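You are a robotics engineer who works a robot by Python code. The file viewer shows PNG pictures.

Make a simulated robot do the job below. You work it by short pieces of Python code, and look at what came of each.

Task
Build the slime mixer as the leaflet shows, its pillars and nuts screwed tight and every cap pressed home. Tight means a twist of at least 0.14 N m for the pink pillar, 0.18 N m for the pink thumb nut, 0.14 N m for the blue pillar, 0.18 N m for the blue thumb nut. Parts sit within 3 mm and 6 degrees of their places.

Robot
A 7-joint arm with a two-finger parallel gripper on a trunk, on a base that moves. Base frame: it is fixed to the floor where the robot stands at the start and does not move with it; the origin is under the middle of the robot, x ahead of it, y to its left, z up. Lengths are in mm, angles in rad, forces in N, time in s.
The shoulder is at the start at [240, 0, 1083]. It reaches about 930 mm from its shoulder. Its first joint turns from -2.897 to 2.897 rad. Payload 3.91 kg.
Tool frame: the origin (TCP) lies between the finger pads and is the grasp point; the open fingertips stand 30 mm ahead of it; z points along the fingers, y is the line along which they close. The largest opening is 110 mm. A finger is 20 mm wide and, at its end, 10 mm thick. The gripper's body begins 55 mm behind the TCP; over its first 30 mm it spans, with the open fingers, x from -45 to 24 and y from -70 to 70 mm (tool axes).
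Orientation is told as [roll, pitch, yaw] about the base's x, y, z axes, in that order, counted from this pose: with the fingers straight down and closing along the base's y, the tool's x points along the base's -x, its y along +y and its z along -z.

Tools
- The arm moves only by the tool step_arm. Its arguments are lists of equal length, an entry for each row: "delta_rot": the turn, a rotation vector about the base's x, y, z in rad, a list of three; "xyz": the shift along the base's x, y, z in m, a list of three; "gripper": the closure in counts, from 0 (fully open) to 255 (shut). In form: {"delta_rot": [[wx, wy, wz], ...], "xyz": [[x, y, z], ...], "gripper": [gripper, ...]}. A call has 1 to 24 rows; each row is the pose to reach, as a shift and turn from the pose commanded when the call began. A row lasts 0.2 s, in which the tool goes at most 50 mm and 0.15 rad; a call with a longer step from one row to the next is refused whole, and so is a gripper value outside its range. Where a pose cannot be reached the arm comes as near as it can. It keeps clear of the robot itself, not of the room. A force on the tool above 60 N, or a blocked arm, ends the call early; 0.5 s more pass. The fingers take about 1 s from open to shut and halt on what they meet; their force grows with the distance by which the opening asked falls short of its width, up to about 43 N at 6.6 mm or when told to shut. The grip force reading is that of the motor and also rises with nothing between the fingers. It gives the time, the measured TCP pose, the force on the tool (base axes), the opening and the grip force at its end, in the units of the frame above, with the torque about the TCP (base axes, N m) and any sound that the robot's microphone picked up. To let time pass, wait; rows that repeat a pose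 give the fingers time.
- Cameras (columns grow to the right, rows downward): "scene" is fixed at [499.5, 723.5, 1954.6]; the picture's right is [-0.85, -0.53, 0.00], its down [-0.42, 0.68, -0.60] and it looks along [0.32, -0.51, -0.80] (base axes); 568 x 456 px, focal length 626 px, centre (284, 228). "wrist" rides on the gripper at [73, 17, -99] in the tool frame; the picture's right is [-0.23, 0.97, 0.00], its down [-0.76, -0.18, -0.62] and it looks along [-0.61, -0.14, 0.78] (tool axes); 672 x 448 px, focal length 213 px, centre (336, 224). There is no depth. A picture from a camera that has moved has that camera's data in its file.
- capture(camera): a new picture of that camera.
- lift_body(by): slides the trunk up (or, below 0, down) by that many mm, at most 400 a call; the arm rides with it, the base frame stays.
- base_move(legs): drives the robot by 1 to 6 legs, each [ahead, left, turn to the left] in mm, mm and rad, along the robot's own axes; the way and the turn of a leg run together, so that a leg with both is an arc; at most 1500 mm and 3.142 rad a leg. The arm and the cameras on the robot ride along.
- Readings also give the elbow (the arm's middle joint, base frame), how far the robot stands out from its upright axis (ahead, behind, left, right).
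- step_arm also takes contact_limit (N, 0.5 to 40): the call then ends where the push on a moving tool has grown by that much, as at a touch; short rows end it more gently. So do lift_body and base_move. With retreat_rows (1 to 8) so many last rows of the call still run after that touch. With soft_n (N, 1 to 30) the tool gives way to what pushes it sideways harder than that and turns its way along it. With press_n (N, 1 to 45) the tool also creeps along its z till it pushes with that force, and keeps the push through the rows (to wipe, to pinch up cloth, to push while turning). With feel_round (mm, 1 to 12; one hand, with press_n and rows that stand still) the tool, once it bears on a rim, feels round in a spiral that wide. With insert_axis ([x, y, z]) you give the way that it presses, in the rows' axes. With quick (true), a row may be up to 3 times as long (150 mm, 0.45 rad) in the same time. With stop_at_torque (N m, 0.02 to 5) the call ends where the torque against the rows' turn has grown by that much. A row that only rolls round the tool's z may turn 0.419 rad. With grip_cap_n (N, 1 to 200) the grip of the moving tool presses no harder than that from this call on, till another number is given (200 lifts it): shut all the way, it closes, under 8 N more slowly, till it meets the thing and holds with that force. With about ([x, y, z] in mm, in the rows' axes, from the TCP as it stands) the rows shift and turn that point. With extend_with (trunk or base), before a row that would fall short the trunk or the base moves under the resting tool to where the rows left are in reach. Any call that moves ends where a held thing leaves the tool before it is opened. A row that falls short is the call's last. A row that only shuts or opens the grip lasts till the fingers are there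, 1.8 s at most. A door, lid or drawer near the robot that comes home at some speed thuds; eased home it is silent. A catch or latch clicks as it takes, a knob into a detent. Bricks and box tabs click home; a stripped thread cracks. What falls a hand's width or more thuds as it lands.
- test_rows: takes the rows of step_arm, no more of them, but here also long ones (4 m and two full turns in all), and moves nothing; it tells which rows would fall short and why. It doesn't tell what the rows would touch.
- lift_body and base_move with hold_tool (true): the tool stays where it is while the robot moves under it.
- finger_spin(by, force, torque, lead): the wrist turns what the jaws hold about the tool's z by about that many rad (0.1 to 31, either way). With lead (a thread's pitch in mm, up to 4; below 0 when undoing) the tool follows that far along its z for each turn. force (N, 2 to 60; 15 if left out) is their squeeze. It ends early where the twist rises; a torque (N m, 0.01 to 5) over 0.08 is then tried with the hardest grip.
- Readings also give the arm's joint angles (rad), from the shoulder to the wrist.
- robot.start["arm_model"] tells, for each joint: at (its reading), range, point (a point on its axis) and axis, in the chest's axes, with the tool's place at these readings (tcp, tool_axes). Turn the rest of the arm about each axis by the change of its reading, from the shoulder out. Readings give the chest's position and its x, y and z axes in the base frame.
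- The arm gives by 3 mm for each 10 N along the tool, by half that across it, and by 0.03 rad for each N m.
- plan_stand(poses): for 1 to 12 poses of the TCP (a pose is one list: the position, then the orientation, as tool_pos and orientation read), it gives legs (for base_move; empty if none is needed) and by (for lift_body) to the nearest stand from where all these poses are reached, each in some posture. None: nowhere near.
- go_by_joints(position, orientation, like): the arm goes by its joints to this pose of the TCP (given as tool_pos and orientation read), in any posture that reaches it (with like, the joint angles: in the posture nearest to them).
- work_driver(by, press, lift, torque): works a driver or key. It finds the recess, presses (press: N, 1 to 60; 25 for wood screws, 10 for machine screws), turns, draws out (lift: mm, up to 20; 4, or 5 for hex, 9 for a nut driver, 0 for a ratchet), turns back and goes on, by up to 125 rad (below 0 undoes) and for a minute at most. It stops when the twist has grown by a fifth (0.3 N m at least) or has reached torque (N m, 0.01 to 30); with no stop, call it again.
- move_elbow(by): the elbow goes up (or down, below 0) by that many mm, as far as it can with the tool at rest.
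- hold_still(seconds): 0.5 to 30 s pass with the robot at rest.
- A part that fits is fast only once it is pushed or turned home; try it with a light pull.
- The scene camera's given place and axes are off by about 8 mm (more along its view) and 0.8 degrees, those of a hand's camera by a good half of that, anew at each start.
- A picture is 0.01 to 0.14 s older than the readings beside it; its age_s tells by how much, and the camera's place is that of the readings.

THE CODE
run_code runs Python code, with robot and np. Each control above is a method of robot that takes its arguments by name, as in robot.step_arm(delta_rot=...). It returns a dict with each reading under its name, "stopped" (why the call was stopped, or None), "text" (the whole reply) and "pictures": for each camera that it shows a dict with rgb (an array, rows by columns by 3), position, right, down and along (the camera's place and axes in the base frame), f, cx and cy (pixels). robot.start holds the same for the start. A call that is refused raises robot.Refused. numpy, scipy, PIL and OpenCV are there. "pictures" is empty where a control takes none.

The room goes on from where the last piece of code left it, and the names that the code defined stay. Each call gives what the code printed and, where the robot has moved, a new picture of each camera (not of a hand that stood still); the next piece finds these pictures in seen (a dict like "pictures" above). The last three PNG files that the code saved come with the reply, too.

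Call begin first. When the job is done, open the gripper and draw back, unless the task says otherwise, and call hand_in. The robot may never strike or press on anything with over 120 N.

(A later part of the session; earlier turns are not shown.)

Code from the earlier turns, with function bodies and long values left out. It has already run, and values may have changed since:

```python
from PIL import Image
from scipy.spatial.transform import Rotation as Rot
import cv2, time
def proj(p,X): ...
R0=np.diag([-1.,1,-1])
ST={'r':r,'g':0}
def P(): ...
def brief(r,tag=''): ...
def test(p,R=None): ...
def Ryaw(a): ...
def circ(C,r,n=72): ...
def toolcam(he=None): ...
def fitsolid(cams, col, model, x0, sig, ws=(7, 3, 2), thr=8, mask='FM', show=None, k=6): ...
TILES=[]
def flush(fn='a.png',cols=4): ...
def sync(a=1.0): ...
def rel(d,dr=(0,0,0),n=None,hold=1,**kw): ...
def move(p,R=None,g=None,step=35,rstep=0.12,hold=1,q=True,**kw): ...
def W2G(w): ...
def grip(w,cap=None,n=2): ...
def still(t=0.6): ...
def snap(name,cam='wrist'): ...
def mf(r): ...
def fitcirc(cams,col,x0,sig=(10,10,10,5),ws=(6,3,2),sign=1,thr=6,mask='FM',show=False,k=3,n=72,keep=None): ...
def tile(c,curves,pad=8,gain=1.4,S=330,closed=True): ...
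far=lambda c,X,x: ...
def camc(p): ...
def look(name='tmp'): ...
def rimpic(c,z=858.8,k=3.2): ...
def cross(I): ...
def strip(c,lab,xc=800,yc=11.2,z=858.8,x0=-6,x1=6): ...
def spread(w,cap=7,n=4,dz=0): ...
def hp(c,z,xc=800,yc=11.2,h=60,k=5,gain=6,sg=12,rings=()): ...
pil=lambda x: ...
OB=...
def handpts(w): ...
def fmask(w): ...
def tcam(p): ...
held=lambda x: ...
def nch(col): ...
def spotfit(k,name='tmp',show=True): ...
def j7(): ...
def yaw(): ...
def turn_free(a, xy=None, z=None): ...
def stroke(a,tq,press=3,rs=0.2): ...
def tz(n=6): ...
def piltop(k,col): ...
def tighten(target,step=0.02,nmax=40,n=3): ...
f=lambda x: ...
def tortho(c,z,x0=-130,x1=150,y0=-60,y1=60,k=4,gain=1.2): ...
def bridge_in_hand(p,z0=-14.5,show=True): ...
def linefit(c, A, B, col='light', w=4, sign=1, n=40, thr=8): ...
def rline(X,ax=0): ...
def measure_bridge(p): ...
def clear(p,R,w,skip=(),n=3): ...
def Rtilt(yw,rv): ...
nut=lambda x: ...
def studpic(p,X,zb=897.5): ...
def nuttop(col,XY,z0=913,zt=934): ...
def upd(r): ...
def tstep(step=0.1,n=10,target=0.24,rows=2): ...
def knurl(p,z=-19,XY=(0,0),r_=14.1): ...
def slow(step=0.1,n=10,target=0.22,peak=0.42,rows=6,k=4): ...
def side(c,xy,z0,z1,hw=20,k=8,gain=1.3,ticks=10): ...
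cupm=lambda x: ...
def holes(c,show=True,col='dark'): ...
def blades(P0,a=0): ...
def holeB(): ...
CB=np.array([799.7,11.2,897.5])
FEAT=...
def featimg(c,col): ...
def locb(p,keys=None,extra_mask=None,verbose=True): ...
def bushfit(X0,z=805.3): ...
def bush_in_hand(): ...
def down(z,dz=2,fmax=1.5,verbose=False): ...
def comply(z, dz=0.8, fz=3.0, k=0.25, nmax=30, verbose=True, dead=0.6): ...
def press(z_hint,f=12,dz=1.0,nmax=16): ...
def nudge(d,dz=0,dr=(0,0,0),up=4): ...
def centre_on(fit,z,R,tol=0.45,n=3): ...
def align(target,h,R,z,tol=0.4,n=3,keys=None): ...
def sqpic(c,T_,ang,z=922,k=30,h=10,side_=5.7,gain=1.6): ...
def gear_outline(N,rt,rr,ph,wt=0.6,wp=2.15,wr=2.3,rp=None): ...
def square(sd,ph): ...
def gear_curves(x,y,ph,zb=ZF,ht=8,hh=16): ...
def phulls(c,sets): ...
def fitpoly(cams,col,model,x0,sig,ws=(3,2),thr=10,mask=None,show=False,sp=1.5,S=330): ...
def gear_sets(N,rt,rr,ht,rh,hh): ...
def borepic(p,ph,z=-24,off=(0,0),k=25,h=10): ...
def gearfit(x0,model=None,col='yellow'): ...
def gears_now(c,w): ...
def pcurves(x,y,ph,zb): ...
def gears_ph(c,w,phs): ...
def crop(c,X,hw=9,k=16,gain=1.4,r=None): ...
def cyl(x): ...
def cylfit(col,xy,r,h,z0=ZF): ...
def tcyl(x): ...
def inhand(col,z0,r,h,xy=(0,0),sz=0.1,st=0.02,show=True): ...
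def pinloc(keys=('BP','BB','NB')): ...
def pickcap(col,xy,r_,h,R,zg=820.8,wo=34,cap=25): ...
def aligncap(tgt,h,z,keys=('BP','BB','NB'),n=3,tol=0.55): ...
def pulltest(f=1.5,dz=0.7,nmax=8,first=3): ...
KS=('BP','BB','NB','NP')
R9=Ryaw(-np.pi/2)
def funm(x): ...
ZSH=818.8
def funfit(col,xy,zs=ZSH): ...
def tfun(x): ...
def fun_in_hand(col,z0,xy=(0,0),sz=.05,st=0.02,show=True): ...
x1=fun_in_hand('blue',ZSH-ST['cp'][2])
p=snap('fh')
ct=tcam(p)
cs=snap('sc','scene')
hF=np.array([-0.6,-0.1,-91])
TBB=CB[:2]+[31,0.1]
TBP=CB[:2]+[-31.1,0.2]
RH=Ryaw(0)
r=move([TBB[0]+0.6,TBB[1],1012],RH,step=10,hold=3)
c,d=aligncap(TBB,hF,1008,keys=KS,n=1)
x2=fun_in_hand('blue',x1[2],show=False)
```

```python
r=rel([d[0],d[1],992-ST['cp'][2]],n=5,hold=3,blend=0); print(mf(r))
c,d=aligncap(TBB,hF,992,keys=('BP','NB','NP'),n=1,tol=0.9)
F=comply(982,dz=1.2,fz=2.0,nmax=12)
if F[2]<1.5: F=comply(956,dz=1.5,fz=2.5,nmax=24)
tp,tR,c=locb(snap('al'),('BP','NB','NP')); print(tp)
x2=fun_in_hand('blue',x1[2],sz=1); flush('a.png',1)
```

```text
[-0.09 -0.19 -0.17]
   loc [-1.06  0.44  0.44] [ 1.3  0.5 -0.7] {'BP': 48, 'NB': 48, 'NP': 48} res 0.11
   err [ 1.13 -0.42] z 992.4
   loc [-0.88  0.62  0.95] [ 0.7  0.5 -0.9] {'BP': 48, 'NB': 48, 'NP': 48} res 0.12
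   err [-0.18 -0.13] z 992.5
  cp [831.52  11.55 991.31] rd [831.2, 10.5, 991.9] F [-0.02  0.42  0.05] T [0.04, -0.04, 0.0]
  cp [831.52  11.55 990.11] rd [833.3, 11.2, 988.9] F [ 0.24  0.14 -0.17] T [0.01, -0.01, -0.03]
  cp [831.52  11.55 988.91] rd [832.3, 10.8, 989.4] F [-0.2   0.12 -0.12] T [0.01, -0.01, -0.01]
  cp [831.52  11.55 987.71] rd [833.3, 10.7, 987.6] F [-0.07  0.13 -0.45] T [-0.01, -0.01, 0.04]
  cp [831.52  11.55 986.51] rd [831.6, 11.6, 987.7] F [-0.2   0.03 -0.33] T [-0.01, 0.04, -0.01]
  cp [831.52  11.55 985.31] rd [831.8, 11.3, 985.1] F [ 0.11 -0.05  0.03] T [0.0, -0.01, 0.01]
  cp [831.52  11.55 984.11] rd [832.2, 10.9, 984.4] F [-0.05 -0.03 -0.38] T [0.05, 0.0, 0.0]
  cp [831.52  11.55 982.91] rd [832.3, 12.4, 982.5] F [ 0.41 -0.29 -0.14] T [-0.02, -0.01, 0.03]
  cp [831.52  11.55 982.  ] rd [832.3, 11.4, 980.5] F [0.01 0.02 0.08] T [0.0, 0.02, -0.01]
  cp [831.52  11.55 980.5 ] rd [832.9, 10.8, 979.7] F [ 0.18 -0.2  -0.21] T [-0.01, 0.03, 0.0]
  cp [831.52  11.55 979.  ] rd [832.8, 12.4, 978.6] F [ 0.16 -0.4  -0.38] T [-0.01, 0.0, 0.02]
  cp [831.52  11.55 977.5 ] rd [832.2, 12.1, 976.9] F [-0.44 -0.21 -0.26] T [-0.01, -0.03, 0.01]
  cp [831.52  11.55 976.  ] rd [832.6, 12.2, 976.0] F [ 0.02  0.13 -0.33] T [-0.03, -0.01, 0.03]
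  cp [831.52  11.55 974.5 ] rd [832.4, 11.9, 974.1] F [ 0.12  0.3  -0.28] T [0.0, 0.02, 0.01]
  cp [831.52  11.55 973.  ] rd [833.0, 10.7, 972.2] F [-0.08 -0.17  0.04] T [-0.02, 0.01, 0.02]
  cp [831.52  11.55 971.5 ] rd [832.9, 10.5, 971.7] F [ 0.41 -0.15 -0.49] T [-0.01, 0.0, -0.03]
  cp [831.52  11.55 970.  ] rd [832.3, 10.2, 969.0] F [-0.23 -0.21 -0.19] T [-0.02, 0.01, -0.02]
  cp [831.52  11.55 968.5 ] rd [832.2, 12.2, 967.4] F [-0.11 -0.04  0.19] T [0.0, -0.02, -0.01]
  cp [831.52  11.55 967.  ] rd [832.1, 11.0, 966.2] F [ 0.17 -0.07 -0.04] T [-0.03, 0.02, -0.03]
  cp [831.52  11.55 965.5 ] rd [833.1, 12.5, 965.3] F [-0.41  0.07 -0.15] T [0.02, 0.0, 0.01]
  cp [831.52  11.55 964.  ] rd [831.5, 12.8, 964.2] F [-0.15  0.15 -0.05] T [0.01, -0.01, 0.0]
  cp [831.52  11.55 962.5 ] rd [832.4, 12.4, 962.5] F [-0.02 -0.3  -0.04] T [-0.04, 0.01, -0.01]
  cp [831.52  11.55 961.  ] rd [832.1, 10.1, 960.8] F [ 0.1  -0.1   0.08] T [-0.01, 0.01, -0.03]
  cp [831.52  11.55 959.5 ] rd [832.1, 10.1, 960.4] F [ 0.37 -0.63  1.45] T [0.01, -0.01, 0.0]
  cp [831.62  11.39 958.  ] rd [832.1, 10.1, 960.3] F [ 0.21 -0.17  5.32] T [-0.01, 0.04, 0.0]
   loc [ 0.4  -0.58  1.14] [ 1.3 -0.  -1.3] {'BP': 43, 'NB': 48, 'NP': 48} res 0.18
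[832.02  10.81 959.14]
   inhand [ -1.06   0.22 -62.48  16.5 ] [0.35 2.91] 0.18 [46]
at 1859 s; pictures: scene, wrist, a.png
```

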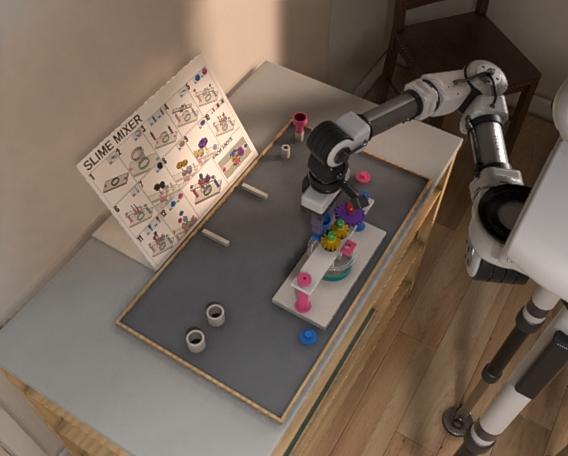

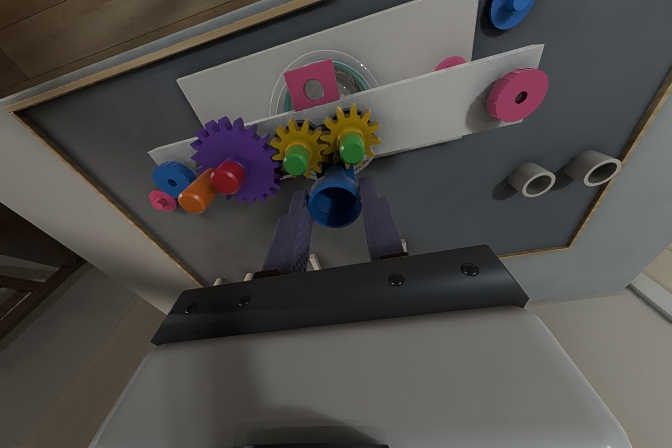

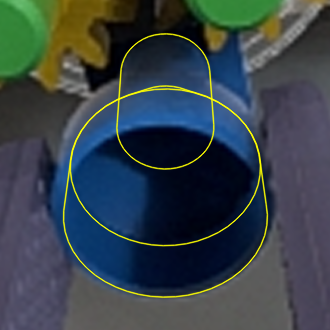

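```python
r=rel([0,0,1.6],hold=3,blend=0); print(mf(r))
r=grip(48,n=3); brief(r); sync()
r=rel([0,0,60],n=8,hold=2); brief(r)
OB['fb']=(*TBB,18,946)
r=grip(56,cap=200,n=1)
tp,tR,c=locb(snap('al'),('BP','NB','NP'))
x,e,ne=fitcirc([c],'blue',[*TBB,945.5,18],sig=(2,2,.05,.3),mask=fmask(56),show=True); print(x,e,ne); flush('a.png',1)
r=move([930,-100,1025],Ryaw(0)); r=turn_free(-np.pi/2-yaw(),z=1025)
r=move([1066,-297.2,1000],R9); r=move([1066,-297.2,910],R9,hold=3)
xy=centre_on(funfit('pink',(1066,-297.2)),905,R9,n=2,tol=0.6)
r=move([*ST['cp'][:2],881.5],R9,step=6,hold=3); brief(r)
x0=fun_in_hand('pink',ZSH-ST['cp'][2]); flush('b.png',1)
```

```text
[-0.2  -0.18  0.39]
 t 1861.5 p [832.0, 10.1, 960.4] o [-0.005, 0.0, -0.002] F [0.2, -0.2, 0.2] T [-0.02, -0.01, -0.01] w 47.4 ff 0.1 stop None
    mean force: [-0.05, -0.03, 0.18] | joints allow a turn about the tool's z of: [2.793, -1.047]
 t 1863.6 p [832.6, 10.6, 1018.4] o [-0.005, 0.0, -0.002] F [0.3, -0.4, -0.1] T [0.01, -0.01, 0.02] w 47.4 ff 0.0 stop None
    mean force: [0.5, 0.58, -0.32] | joints allow a turn about the tool's z of: [1.571, -1.047]
   loc [-0.39  0.43 -0.86] [4.2 0.  0.5] {'BP': 48, 'NB': 48, 'NP': 48} res 0.11
[830.81  10.97 945.5   18.27] 0.09 [70]
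     fit [1067.08 -299.04   18.09] 0.06 [103]
   centre [1067.08 -299.04] [ 1.2  -2.08]
     fit [1066.63 -298.15   18.03] 0.05 [105]
   centre [1066.63 -298.15] [-0.46  0.88]
     fit [1067.75 -297.46   17.97] 0.08 [104]
   centre [1067.75 -297.46] [1.03 0.87]
 t 1874.7 p [1066.7, -297.1, 881.9] o [0.002, 0.001, -1.572] F [0.2, 0.1, -0.8] T [0.0, 0.02, 0.03] w 55.6 ff 0.1 stop None
    mean force: [0.05, -0.33, -0.02] | joints allow a turn about the tool's z of: [4.538, -1.396]
   inhand [ -0.99   0.65 -62.78  17.9 ] [-0.18 -0.35] 0.06 [116]
at 1875 s; pictures: scene, wrist, a.png, b.png
```

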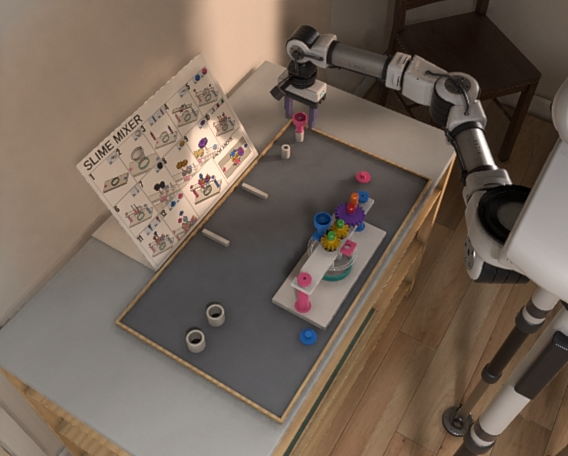

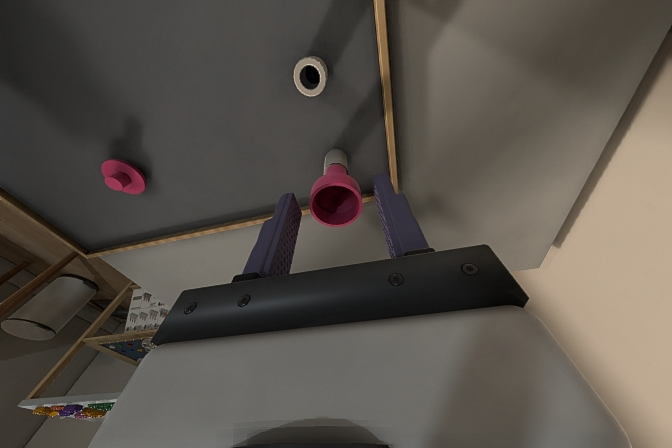

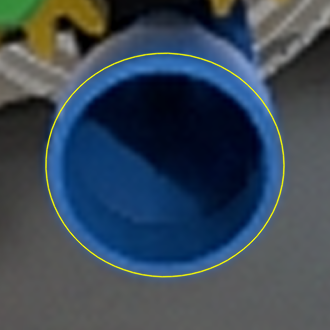

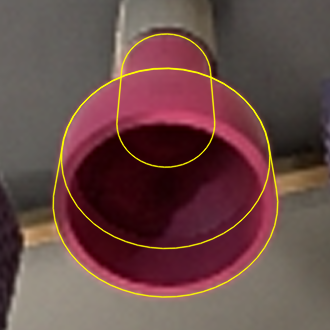

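```python
r=grip(42,cap=4,n=1)
r=grip(33,cap=4,n=3); brief(r)
r=grip(30,cap=9,n=3); brief(r)
for i in range(3):
    r=rel([0,0,3],n=1,hold=3,blend=0); print(mf(r),r['grip_width'])
r=rel([0,0,45],n=10,hold=3,blend=0); brief(r)
x2=fun_in_hand('pink',x0[2]); flush('a.png',1)
print(clear([*TBP,960],Ryaw(0),48,n=6))
```

```text
t 1877.5 p [1066.7, -297.1, 881.9] o [0.002, 0.001, -1.572] F [0.1, -0.5, 0.0] T [0.0, 0.03, 0.01] w 35.5 ff 5.9 stop None
    mean force: [0.02, 0.07, -0.02] | joints allow a turn about the tool's z of: [4.538, -1.396]
 t 1878.3 p [1066.7, -297.1, 881.9] o [0.002, 0.001, -1.572] F [0.4, -0.5, -0.2] T [0.03, 0.02, 0.02] w 35.5 ff 5.7 stop None
    mean force: [0.15, -0.31, -0.14] | joints allow a turn about the tool's z of: [4.538, -1.396]
[-0.07  0.26 -0.13] 35.5
[-0.05  0.4   0.03] 35.5
[-0.11  0.3  -0.06] 35.5
 t 1883.7 p [1066.4, -298.4, 935.6] o [0.002, 0.001, -1.572] F [-0.8, -0.4, -0.2] T [-0.01, 0.02, 0.01] w 35.5 ff 5.9 stop None
    mean force: [-0.36, -0.15, -0.15] | joints allow a turn about the tool's z of: [4.538, -1.396]
   inhand [ -1.14   0.31 -62.78  17.93] [0.36 0.03] 0.09 [62]
[(14.2, 'hB'), (14.4, 'hA'), (14.6, 'capB'), (15.0, 'gA'), (15.0, 'gB'), (16.0, 'capA')]
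at 1884 s; pictures: scene, wrist, a.png
```

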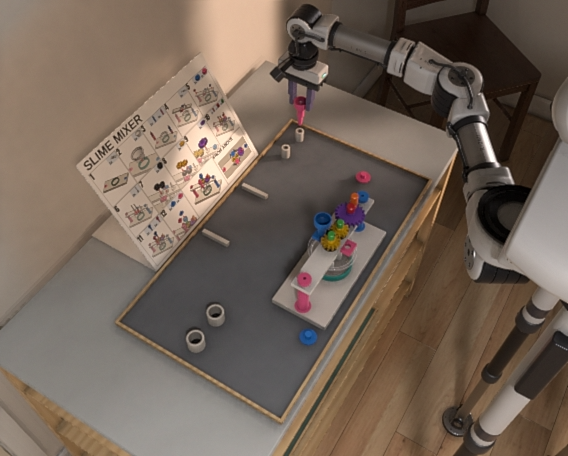

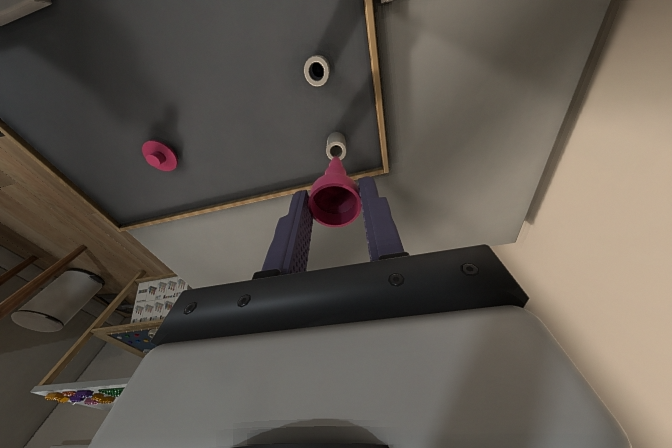

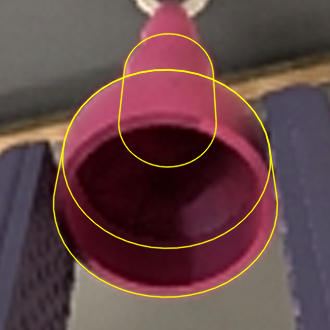

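```python
OB.pop('fp'); OB['tube_p']=(1066,-297.3,11,819)
hF=np.array([-1.1,0.3,-91.3])
r=move([1040,-250,1060],R9); r=move([920,0,1065],R9,step=30); r=turn_free(0-yaw(),z=1065)
r=move([860,80,1065],RH,step=25)
print(test([770,70,1060],RH))
r=move([772,70,1060],RH,step=20); brief(r)
print(test([769.7,11.1,1025],RH))
r=move([769.7,11.1,1025],RH,step=15); r=move([769.7,11.1,1012],RH,step=10,hold=3); brief(r)
c,d=aligncap(TBP,hF,1008,keys=KS,n=1)
x2=fun_in_hand('pink',x0[2],show=False)
Image.fromarray(crop(c,[*TBP,897.5],hw=25,k=12,r=6.4)).save('a.png')
```

```text
every row is in reach
 t 1892.4 p [771.0, 70.1, 1059.0] o [0.003, -0.002, 0.002] F [0.5, 0.0, -0.6] T [-0.02, 0.02, -0.03] w 35.5 ff 5.6 stop None
    joints allow a turn about the tool's z of: [0.873, -1.396]
every row is in reach
 t 1895.0 p [770.3, 11.2, 1012.0] o [0.003, -0.001, 0.002] F [-0.6, 0.4, 0.6] T [0.03, 0.0, 0.01] w 35.5 ff 6.0 stop None
    mean force: [-0.05, 0.2, -0.54] | joints allow a turn about the tool's z of: [1.222, -1.222]
   loc [-0.03  0.22 -0.23] [ 2.5  0.  -1.5] {'BP': 32, 'NB': 48, 'NP': 48} res 0.13
   err [-0.1  -0.52] z 1011.8
   loc [0.52 0.11 0.69] [ 0.8 -0.6 -0.6] {'BP': 32, 'NP': 48} res 0.10
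   err [-0.62  0.26] z 1008.9
   inhand [ -1.21   0.39 -62.78  17.84] [0.44 0.17] 0.12 [63]
at 1896 s; pictures: scene, wrist, a.png
```

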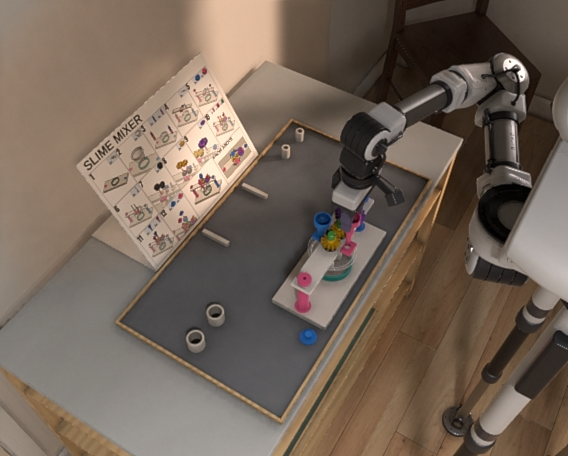

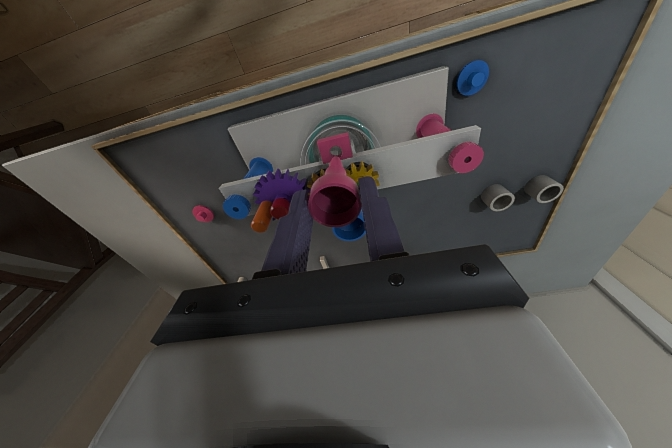

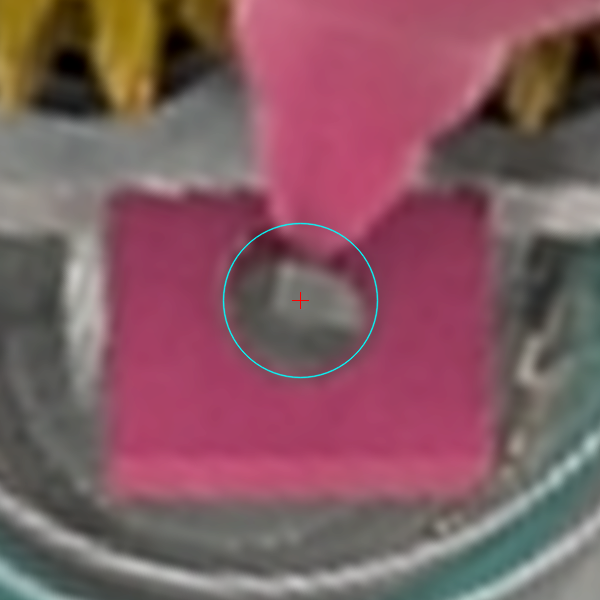

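```python
r=rel([d[0],d[1],993-ST['cp'][2]],n=5,hold=3,blend=0); print(mf(r))
F=comply(982,dz=1.2,fz=2.0,nmax=12)
if F[2]<1.5: F=comply(956,dz=1.5,fz=2.5,nmax=24)
x2=fun_in_hand('pink',x0[2],sz=1); flush('a.png',1)
```

```text
[ 0.27 -0.15  0.1 ]
  cp [769.62  10.98 991.8 ] rd [769.5, 10.8, 991.3] F [-0.09  0.01 -0.17] T [-0.02, 0.0, 0.0]
  cp [769.62  10.98 990.6 ] rd [769.3, 11.1, 991.4] F [-0.17 -0.3  -0.42] T [0.0, 0.0, -0.02]
  cp [769.62  10.98 989.4 ] rd [768.8, 10.4, 990.7] F [-0.31  0.37 -0.03] T [0.02, -0.02, -0.01]
  cp [769.62  10.98 988.2 ] rd [769.9, 11.5, 987.4] F [-0.28  0.06 -0.02] T [0.04, 0.02, 0.01]
  cp [769.62  10.98 987.  ] rd [767.8, 11.3, 987.2] F [-0.23  0.02 -0.34] T [0.01, -0.03, 0.01]
  cp [769.62  10.98 985.8 ] rd [770.1, 11.7, 986.4] F [-0.03  0.16  0.37] T [0.03, -0.04, 0.0]
  cp [769.62  10.98 984.6 ] rd [767.8, 11.1, 983.0] F [-0.01  0.06 -0.08] T [0.0, -0.03, -0.01]
  cp [769.62  10.98 983.4 ] rd [768.6, 10.4, 982.5] F [ 0.59  0.05 -0.34] T [-0.01, 0.04, 0.01]
  cp [769.62  10.98 982.2 ] rd [768.4, 11.1, 981.3] F [ 0.03 -0.05 -0.22] T [-0.02, -0.03, 0.01]
  cp [769.62  10.98 982.  ] rd [769.5, 11.4, 982.2] F [-0.04  0.07 -0.18] T [0.0, -0.01, 0.04]
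  cp [769.62  10.98 980.5 ] rd [769.9, 10.6, 980.3] F [-0.11  0.05 -0.25] T [0.01, 0.03, 0.01]
  cp [769.62  10.98 979.  ] rd [768.4, 10.1, 980.2] F [ 0.22  0.03 -0.11] T [0.05, -0.02, -0.01]
  cp [769.62  10.98 977.5 ] rd [769.1, 10.8, 976.6] F [-0.09 -0.32 -0.07] T [0.0, 0.01, 0.0]
  cp [769.62  10.98 976.  ] rd [769.4, 12.7, 976.1] F [-0.01  0.08  0.02] T [-0.02, 0.01, 0.02]
  cp [769.62  10.98 974.5 ] rd [769.4, 10.4, 973.6] F [-0.07  0.12 -0.31] T [-0.02, 0.01, -0.03]
  cp [769.62  10.98 973.  ] rd [769.4, 11.3, 973.1] F [ 0.22 -0.05 -0.08] T [0.02, -0.05, 0.03]
  cp [769.62  10.98 971.5 ] rd [768.4, 10.9, 971.6] F [-0.18 -0.26  0.  ] T [-0.01, -0.05, -0.01]
  cp [769.62  10.98 970.  ] rd [767.0, 10.2, 968.5] F [-0.04  0.48 -0.12] T [0.02, -0.01, 0.0]
  cp [769.62  10.98 968.5 ] rd [768.9, 10.5, 968.4] F [-0.55  0.15 -0.24] T [-0.01, 0.01, 0.01]
  cp [769.62  10.98 967.  ] rd [769.4, 10.8, 965.7] F [ 0.08  0.18 -0.63] T [0.03, 0.01, 0.05]
  cp [769.62  10.98 965.5 ] rd [768.2, 11.1, 966.3] F [0.27 0.07 0.12] T [0.02, -0.02, 0.0]
  cp [769.62  10.98 964.  ] rd [768.1, 10.7, 962.9] F [ 0.23  0.04 -0.23] T [-0.01, -0.04, 0.0]
  cp [769.62  10.98 962.5 ] rd [769.6, 10.0, 962.0] F [-0.1   0.18 -0.27] T [0.04, -0.03, 0.01]
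  cp [769.62  10.98 961.  ] rd [768.7, 11.0, 960.0] F [-0.31 -0.07  1.13] T [-0.03, -0.02, -0.01]
  cp [769.62  10.98 959.5 ] rd [768.8, 11.3, 959.7] F [0.05 0.31 5.31] T [0.0, 0.05, -0.02]
   inhand [  0.06  -0.11 -63.2   18.03] [ 0.   -0.93] 0.11 [45]
at 1920 s; pictures: scene, wrist, a.png
```

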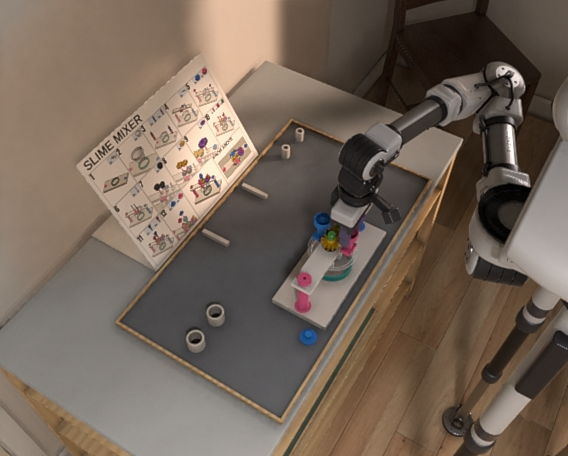

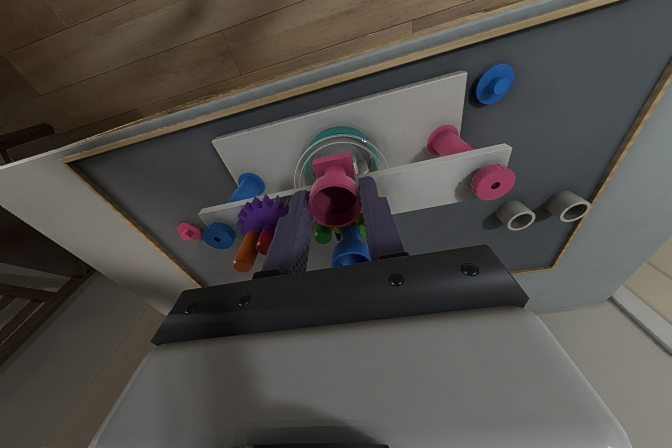

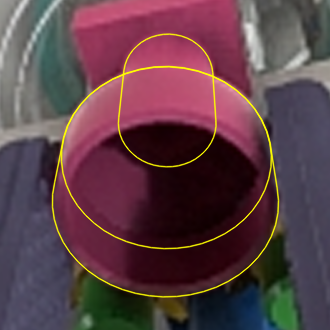

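```python
r=rel([0,0,1.6],hold=3,blend=0); print(mf(r))
r=grip(48,n=3); brief(r); sync()
r=rel([0,0,62],n=8,hold=2); brief(r)
OB['fp']=(*TBP,18,946)
r=grip(70,cap=200,n=1)
r=move([810,11,1020],RH,hold=3)
tp,tR,c=locb(snap('al'),('NB','NP'))
for col,T_ in (('blue',TBB),('pink',TBP)):
    x,e,ne=fitcirc([c],col,[*T_,945.5,18],sig=(2,2,.05,.3),mask=fmask(70),show=True); print(x,e,ne)
flush('a.png',2)
RL=Ryaw(-0.35)
r=move([860,-250,1020],RL)
for a in (0,-20,-45,-90): print(a,clear([862,-255,826],Ryaw(np.radians(a)),34,n=3))
LV=[]
r=move([825,-250,880],RL,hold=4); sync(.5); LV.append(look('l0'))
r=move([862,-255,860],RL,hold=4); sync(.5); LV.append(look('l1'))
Image.fromarray(np.hstack([crop(c,[862,-255,795],hw=35,k=8) for c in LV])).save('b.png')
```

```text
[0.29 0.34 0.16]
 t 1922.4 p [769.4, 10.9, 959.9] o [0.003, 0.001, 0.002] F [-0.2, 0.6, -0.2] T [-0.02, 0.01, 0.01] w 47.7 ff 0.1 stop None
    mean force: [-0.04, 0.21, 0.12] | joints allow a turn about the tool's z of: [1.92, -1.222]
 t 1924.5 p [769.7, 10.4, 1023.1] o [0.003, 0.001, 0.002] F [0.0, -0.7, 0.6] T [0.02, 0.0, -0.01] w 47.7 ff 0.1 stop None
    mean force: [-0.17, 0.21, -0.08] | joints allow a turn about the tool's z of: [1.047, -1.222]
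   loc [ 0.13 -0.11  0.04] [-0.3 -0.2  0. ] {'NB': 48, 'NP': 48} res 0.16
[830.59  10.77 945.5   18.3 ] 0.08 [69]
[768.55  10.26 945.5   18.07] 0.1 [63]
0 [(51.9, 'bridge'), (54.1, 'bluepil'), (86.7, 'plate')]
-20 [(36.6, 'bridge'), (41.3, 'bluepil'), (79.6, 'purple')]
-45 [(11.5, 'bridge'), (18.0, 'bluepil'), (53.1, 'purple')]
-90 [(29.4, 'bridge'), (40.7, 'bluepil'), (68.1, 'purple')]
at 1932 s; pictures: scene, wrist, a.png, b.png
```

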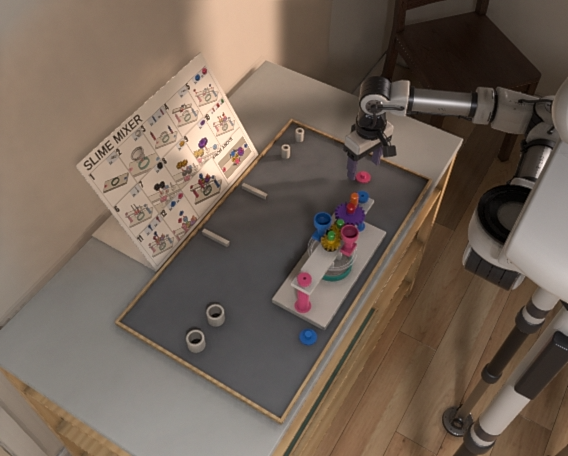

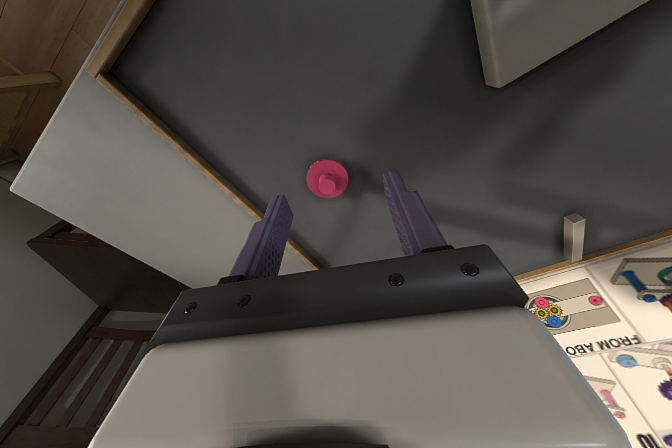

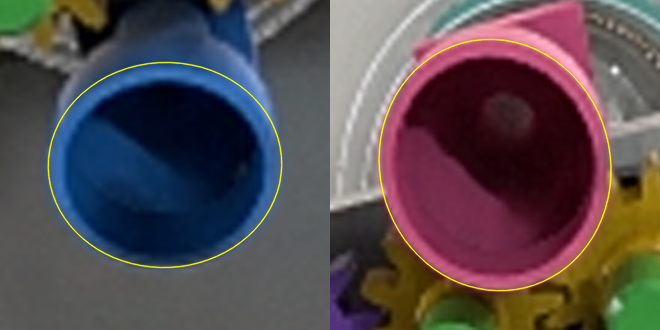

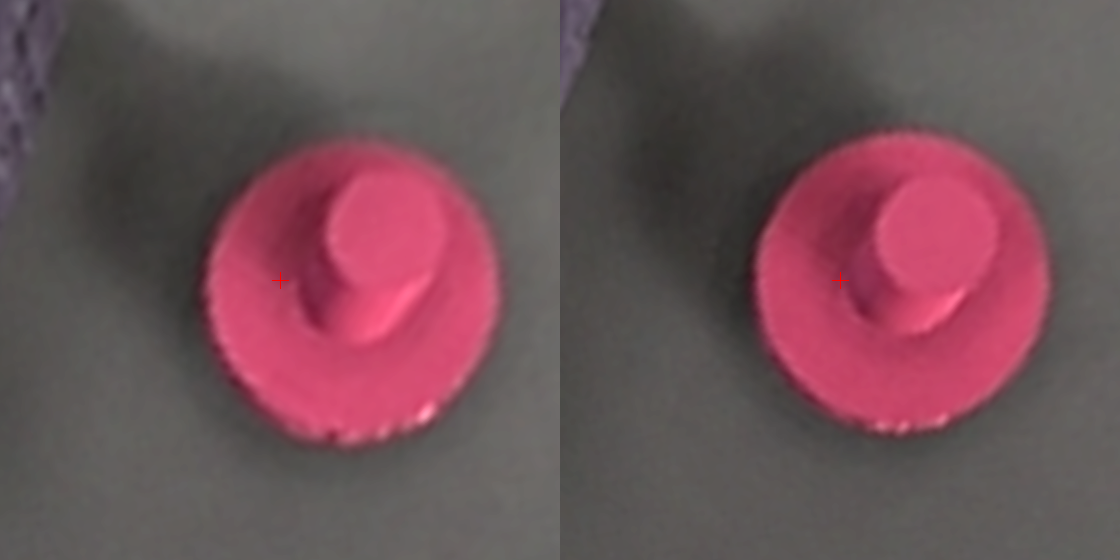

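```python
r=move([862,-262,885],RL); r=turn_free(-np.pi/2-yaw(),z=885)
print(clear([862,-262,860],R9,70,n=3))
r=move([862,-262,860],R9,hold=4); sync(.5); LV.append(look('l2'))
r=move([862,-262,885],R9); r=turn_free(-np.pi-yaw(),z=885)
r=move([862,-262,860],Ryaw(-np.pi),hold=4); sync(.5); LV.append(look('l3'))
for z in (795,806):
    TILES.extend([crop(c,[861.5,-262.5,z],hw=27.5,k=6,r=(7,18)) for c in LV])
flush('a.png',4)
```

```text
[(52.9, 'bluepil'), (53.1, 'bridge'), (78.5, 'purple')]
at 1939 s; pictures: scene, wrist, a.png
```

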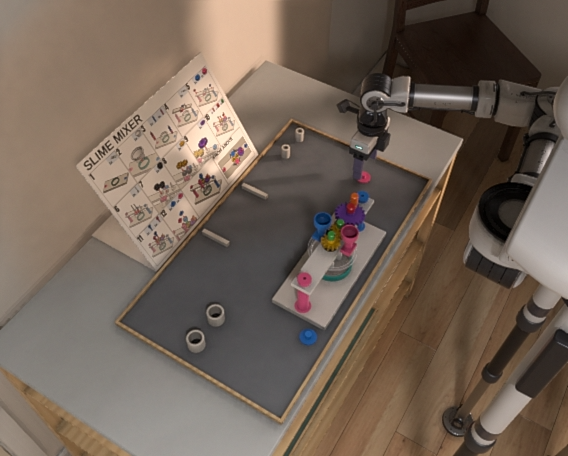

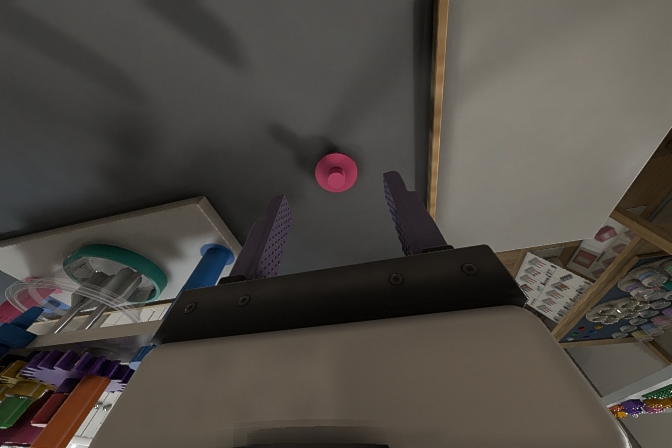

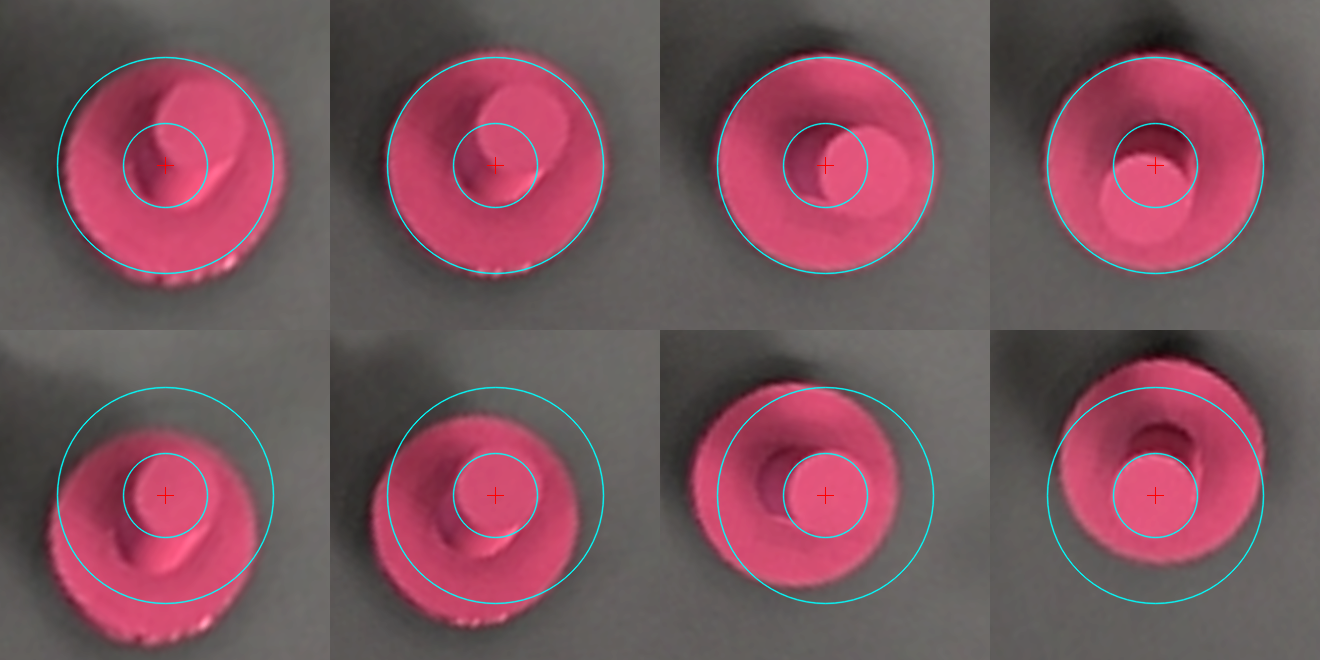

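```python
def lidm(x): # x,y,zdisc_top,r,thick
    return np.array(x[:3]),[(-x[4],x[3],0,x[3])]
def lidfit(col,xy,z=795.3):
    def f(c):
        x,e,ne=fitsolid([c],col,lidm,[*xy,z,18,2],[3,3,.03,.3,.03],mask=fmask(ST['r']['grip_width']),ws=(5,3,2)); print('     fit',x[[0,1,3]],round(e,2),ne); return x[:2]
    return f
def tlid(x):
    O,s=lidm(x[:5]); return O,s,Rot.from_rotvec([x[5],x[6],0]).as_matrix()
def lid_in_hand(col,z0,xy=(0,0),sz=.05,st=0.003,show=True,sr=.2):
    ct=tcam(snap('ih')); x,e,ne=fitsolid([ct],col,tlid,[*xy,z0,18,2,0,0],[2,2,sz,sr,.03,st,st],mask=fmask(ST['r']['grip_width']-1.5),show=show,ws=(5,3,2)); print('   inhand',x[:4],np.degrees(x[5:]),round(e,2),ne); return x
x,e,ne=fitsolid(LV[1:],'pink',lidm,[861.8,-262.6,795.3,18,2],[3,3,2,1,1],mask=fmask(70),ws=(3,2)); print(x,e,ne)
R18=Ryaw(-np.pi); print(clear([862,-262.6,827],R18,44,n=3))
r=grip(44,n=1)
xy=centre_on(lidfit('pink',(861.8,-262.6)),842,R18,n=2,tol=0.6)
r=move([*ST['cp'][:2],830.5],R18,step=6,hold=2); ok=down(827.5,dz=1.5); print(P())
x0=lid_in_hand('pink',795.3-ST['cp'][2]); flush('a.png',1)
```

```text
[ 861.98 -262.5   795.55   18.07    1.46] 0.10670356638277667 [64, 65, 65]
[(58.6, 'bluepil'), (59.5, 'bridge'), (89.4, 'plate')]
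     fit [ 861.88 -262.22   18.  ] 0.09 [65]
   centre [ 861.88 -262.22] [-0.18 -0.7 ]
     fit [ 862.77 -262.42   18.01] 0.09 [70]
   centre [ 862.77 -262.42] [ 0.89 -0.2 ]
     fit [ 861.61 -262.3    18.11] 0.08 [69]
   centre [ 861.61 -262.3 ] [-0.98  0.08]
   down: z 827.5 F [-0.08 -0.22 -0.38] max 0.45
[ 862.3 -262.2  825.7]
   inhand [  1.22  -0.06 -32.2   18.25] [ 0.02 -0.05] 0.1 [74]
at 1946 s; pictures: scene, wrist, a.png
```

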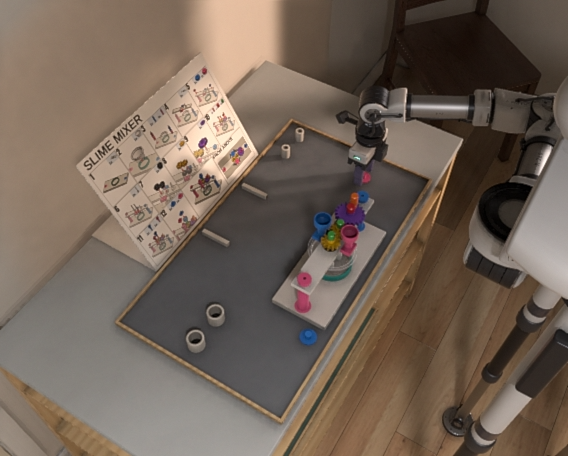

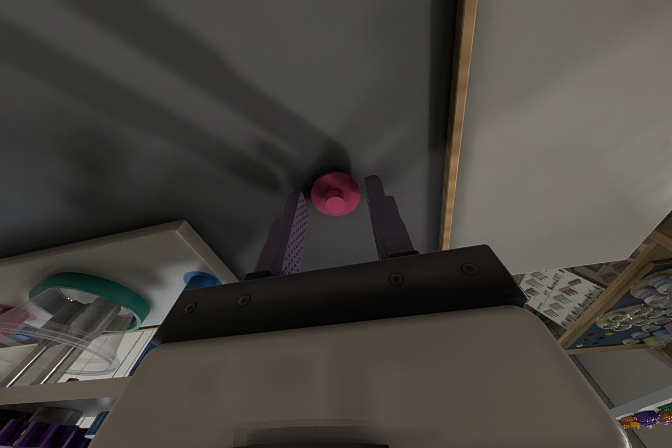

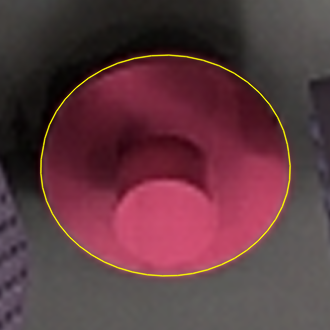

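```python
x0=lid_in_hand('pink',-31,sz=2,sr=.02)
r=rel([0,0,1.8],hold=3,blend=0); print(P())
x0=lid_in_hand('pink',-32,sz=2,sr=.02)
if x0[2]<-31.0 and np.linalg.norm(x0[:2])<2:
    r=grip(0,cap=25,n=2); brief(r)
    r=rel([0,0,6],n=2,hold=1); r=rel([0,0,45],hold=3); brief(r)
    x2=lid_in_hand('pink',x0[2],xy=x0[:2],sz=.5,sr=.02,st=.02)
flush('a.png',3)
```

```text
inhand [  0.19   0.2  -30.43  18.  ] [ 0.02 -0.03] 0.11 [74]
[ 861.5 -263.2  827.8]
   inhand [ -0.32  -0.01 -31.79  18.  ] [ 0.03 -0.04] 0.11 [74]
 t 1948.4 p [861.5, -263.2, 827.8] o [-0.001, -0.002, 3.137] F [0.0, 0.0, 0.2] T [-0.01, 0.01, 0.01] w 12.8 ff 21.6 stop None
    mean force: [0.16, 0.07, 0.06] | joints allow a turn about the tool's z of: [2.618, -3.316]
 t 1950.2 p [861.9, -263.0, 879.3] o [-0.001, -0.002, 3.137] F [0.0, -0.4, -0.2] T [-0.01, 0.0, -0.02] w 12.8 ff 22.0 stop None
    mean force: [-0.14, 0.13, 0.18] | joints allow a turn about the tool's z of: [2.618, -3.316]
   inhand [ -0.92   0.38 -31.2   18.  ] [ 0.09 -0.5 ] 0.07 [31]
at 1950 s; pictures: scene, wrist, a.png
```

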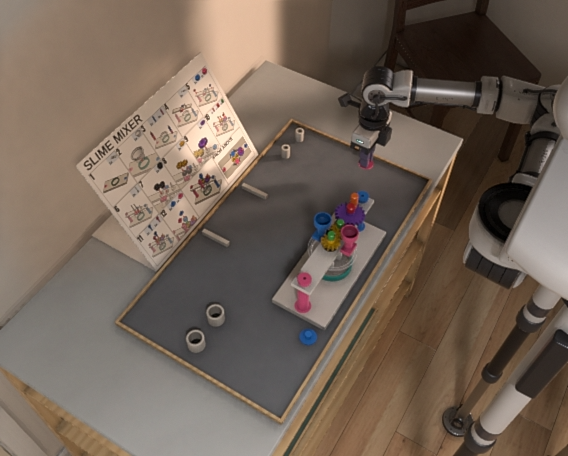

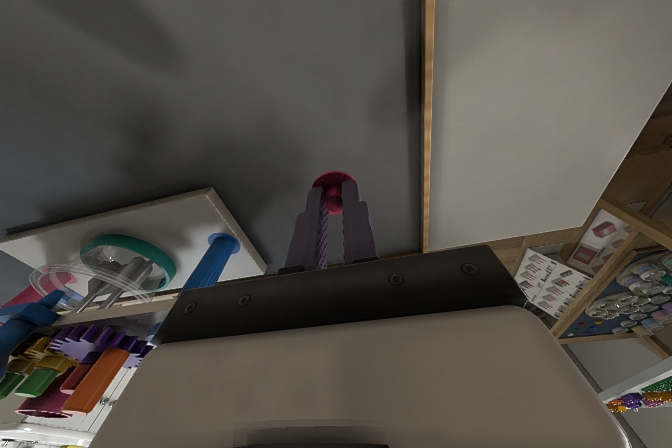

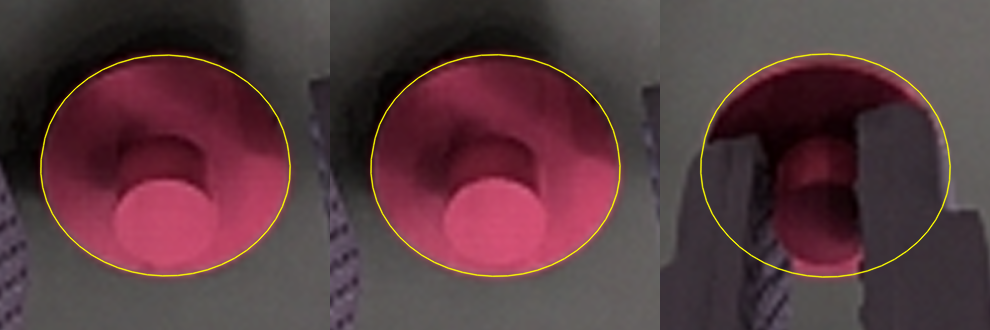

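```python
hL=np.array([-0.5,0.2,-38.8])
r=move([862,-255,1025],R18); r=turn_free(np.pi,z=1025); print(yaw(),j7())
r=move([800,-60,1030],RH,step=25); r=move([769.1,10.2,1030],RH,step=20,hold=4); brief(r)
def rimloc(col,xy,keys=('NB','NP')):
    tp,tR,c=locb(snap('al'),list(keys))
    m=fmask(ST['r']['grip_width']).copy(); ct=toolcam()
    uv=proj(c,(circ([hL[0],hL[1],-31.7],20,36))@(tR@R0).T+tp); cv2.fillConvexPoly(m,np.round(uv).astype(np.int32),1)
    x,e,ne=fitcirc([c],lambda c:-c['rgb'].astype(float).max(2),[*xy,945.5,16],sig=(1.5,1.5,.05,.1),ws=(2,1.5),mask=m,show=True,thr=10); print('   inner rim',x,e,ne)
    return tp,tR,c,x
tp,tR,c,x=rimloc('pink',(768.55,10.3)); print(tp)
TILES.append(crop(c,[768.55,10.3,945.5],hw=27.5,k=6,r=(16,18))); flush('a.png',2)
```

```text
-0.0011073253307240978 -2.758
 t 1958.6 p [769.7, 9.6, 1029.2] o [-0.001, -0.001, -0.005] F [-0.1, -0.4, -0.1] T [-0.02, 0.03, -0.02] w 12.8 ff 22.0 stop None
    mean force: [-0.04, 0.4, -0.19] | joints allow a turn about the tool's z of: [0.349, -1.222]
   loc [-0.   -0.76 -0.14] [-0.9 -0.  -0.2] {'NP': 48} res 0.19
   inner rim [769.    10.41 945.5   15.75] 0.07 [48]
[ 769.22    9.32 1029.7 ]
at 1959 s; pictures: scene, wrist, a.png
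```

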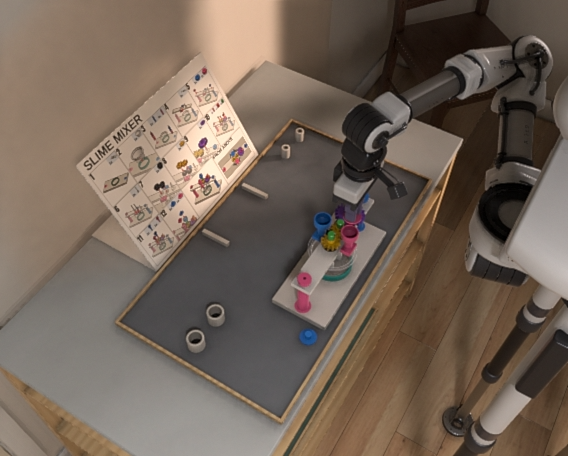

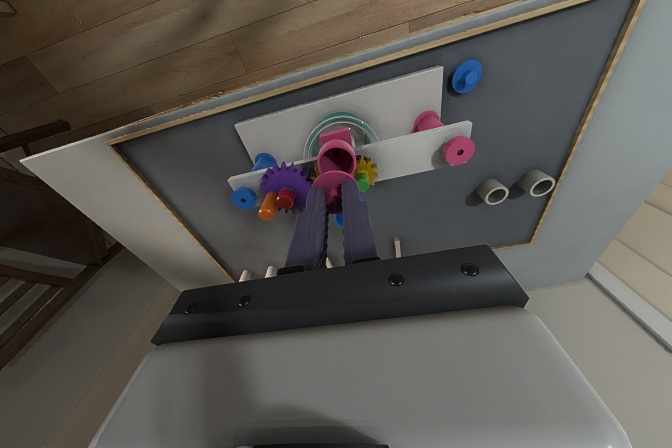

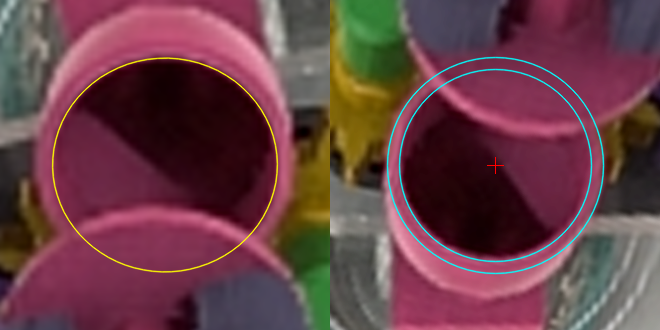

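```python
tg=np.array([768.8,10.35])
d=tg-(tp+tR@R0@hL)[:2]; r=rel([d[0],d[1],990-tp[2]],n=8,hold=3,blend=0); print(mf(r))
for i in range(3):
    tp,tR,c,x=rimloc('pink',tg,keys=('NB','NP','BP')); d=tg-(tp+tR@R0@hL)[:2]; print('err',d,'direct',x[:2]-(tp+tR@R0@hL)[:2],tp, Rot.from_matrix(tR@RH.T).as_rotvec()*1000)
    if np.linalg.norm(d)<0.6 or i==2: break
    r=nudge(d*0.8,989-tp[2],up=2)
ST['cp']=tp.copy(); flush('a.png',3)
```

```text
[ 0.07  0.25 -0.28]
   loc [ 0.14 -0.42 -0.09] [-0.4 -0.1 -0.3] {'NP': 48} res 0.05
   inner rim [768.99  10.46 945.5   16.  ] 0.06 [21]
err [-0.15 -0.37] direct [ 0.04 -0.25] [769.44  10.54 990.05] [-0.59 -0.32 -1.26]
at 1961 s; pictures: scene, wrist, a.png
```

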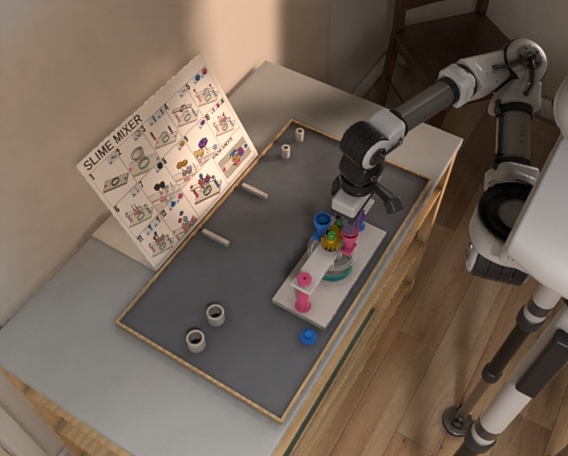

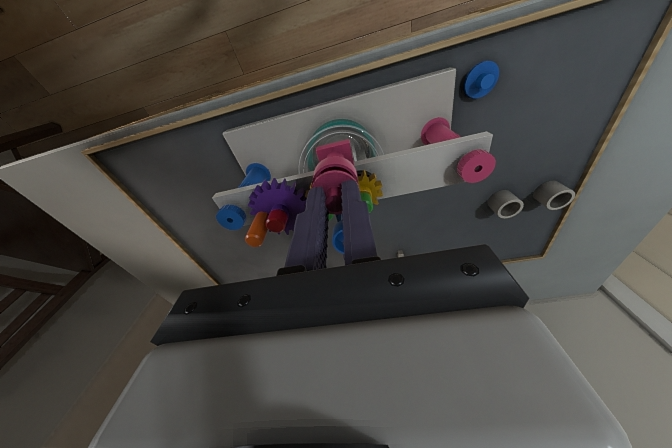

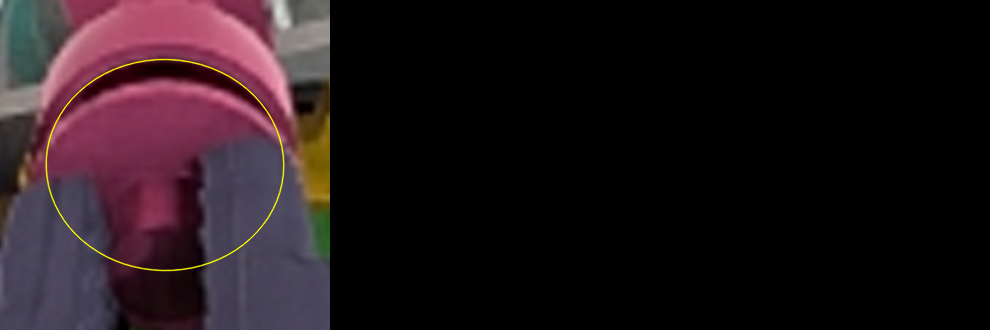

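```python
r=rel([0,-0.2,-3],hold=3,blend=0)
F=comply(970,dz=0.8,fz=11.0,nmax=24)
x2=lid_in_hand('pink',-31.7,xy=hL[:2],sz=.5,sr=.02,st=.02); flush('a.png',1)
```

```text
cp [769.44  10.34 986.25] rd [770.2, 10.9, 985.7] F [-0.36 -0.05 -0.08] T [0.0, 0.01, 0.0]
  cp [769.44  10.34 985.45] rd [770.2, 10.9, 985.7] F [-0.11  0.22  0.1 ] T [-0.02, -0.01, -0.03]
  cp [769.44  10.34 984.65] rd [769.0, 11.5, 984.7] F [ 0.09  0.11 -0.32] T [-0.03, -0.01, -0.02]
  cp [769.44  10.34 983.85] rd [771.3, 9.9, 984.8] F [-0.07 -0.07  0.53] T [-0.02, -0.01, 0.0]
  cp [769.44  10.34 983.05] rd [770.3, 9.4, 983.6] F [ 0.02 -0.06 -0.08] T [0.01, -0.03, 0.0]
  cp [769.44  10.34 982.25] rd [770.0, 10.7, 982.9] F [ 0.05 -0.11 -0.27] T [0.02, 0.04, 0.02]
  cp [769.44  10.34 981.45] rd [769.4, 9.7, 982.2] F [-0.26 -0.06 -0.38] T [0.05, 0.04, -0.01]
  cp [769.44  10.34 980.65] rd [769.8, 9.9, 980.3] F [-0.34 -0.09 -0.1 ] T [0.0, 0.0, 0.02]
   !! 1969.9 ['heard: snap']
  cp [769.44  10.34 979.85] rd [770.7, 10.2, 980.0] F [-1.48  0.47  2.64] T [0.02, 0.04, 0.01]
  cp [769.07  10.46 979.05] rd [770.4, 10.2, 980.0] F [-0.53 -0.04  2.53] T [-0.02, 0.0, 0.0]
  cp [769.07  10.46 978.25] rd [770.3, 10.3, 980.0] F [-0.87 -0.03  5.56] T [0.0, 0.03, -0.02]
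  cp [768.85  10.45 977.45] rd [769.1, 10.0, 981.3] F [0.26 0.65 8.37] T [0.01, -0.09, 0.02]
  cp [768.91  10.61 976.65] rd [769.3, 10.1, 981.3] F [-0.7   0.16 11.31] T [0.01, -0.01, 0.02]
  cp [768.74  10.65 976.65] rd [769.0, 10.0, 981.3] F [ 0.65  0.5  10.52] T [0.04, -0.08, 0.0]
  cp [768.9   10.78 975.85] rd [769.2, 10.1, 981.3] F [-0.47  0.06 10.71] T [0.0, -0.04, 0.0]
  (off by [ 0.3  -0.58  6.25] )
  cp [768.9   10.78 975.05] rd [769.2, 10.2, 981.3] F [-1.13 -0.32 13.43] T [0.0, 0.03, 0.02]
  (off by [ 0.28 -0.6   6.15] )
  cp [768.62  10.7  975.05] rd [768.9, 10.1, 981.2] F [ 0.22  0.79 13.35] T [0.03, -0.08, 0.02]
  (off by [ 0.43 -0.69  6.15] )
  cp [768.67  10.89 975.05] rd [769.1, 10.2, 981.2] F [-0.44 -0.12 13.1 ] T [0.01, -0.01, 0.0]
   inhand [ -4.9    1.04 -31.93  18.  ] [ 0.05 -0.27] 0.45 [21]
at 1978 s; pictures: scene, wrist, a.png
```

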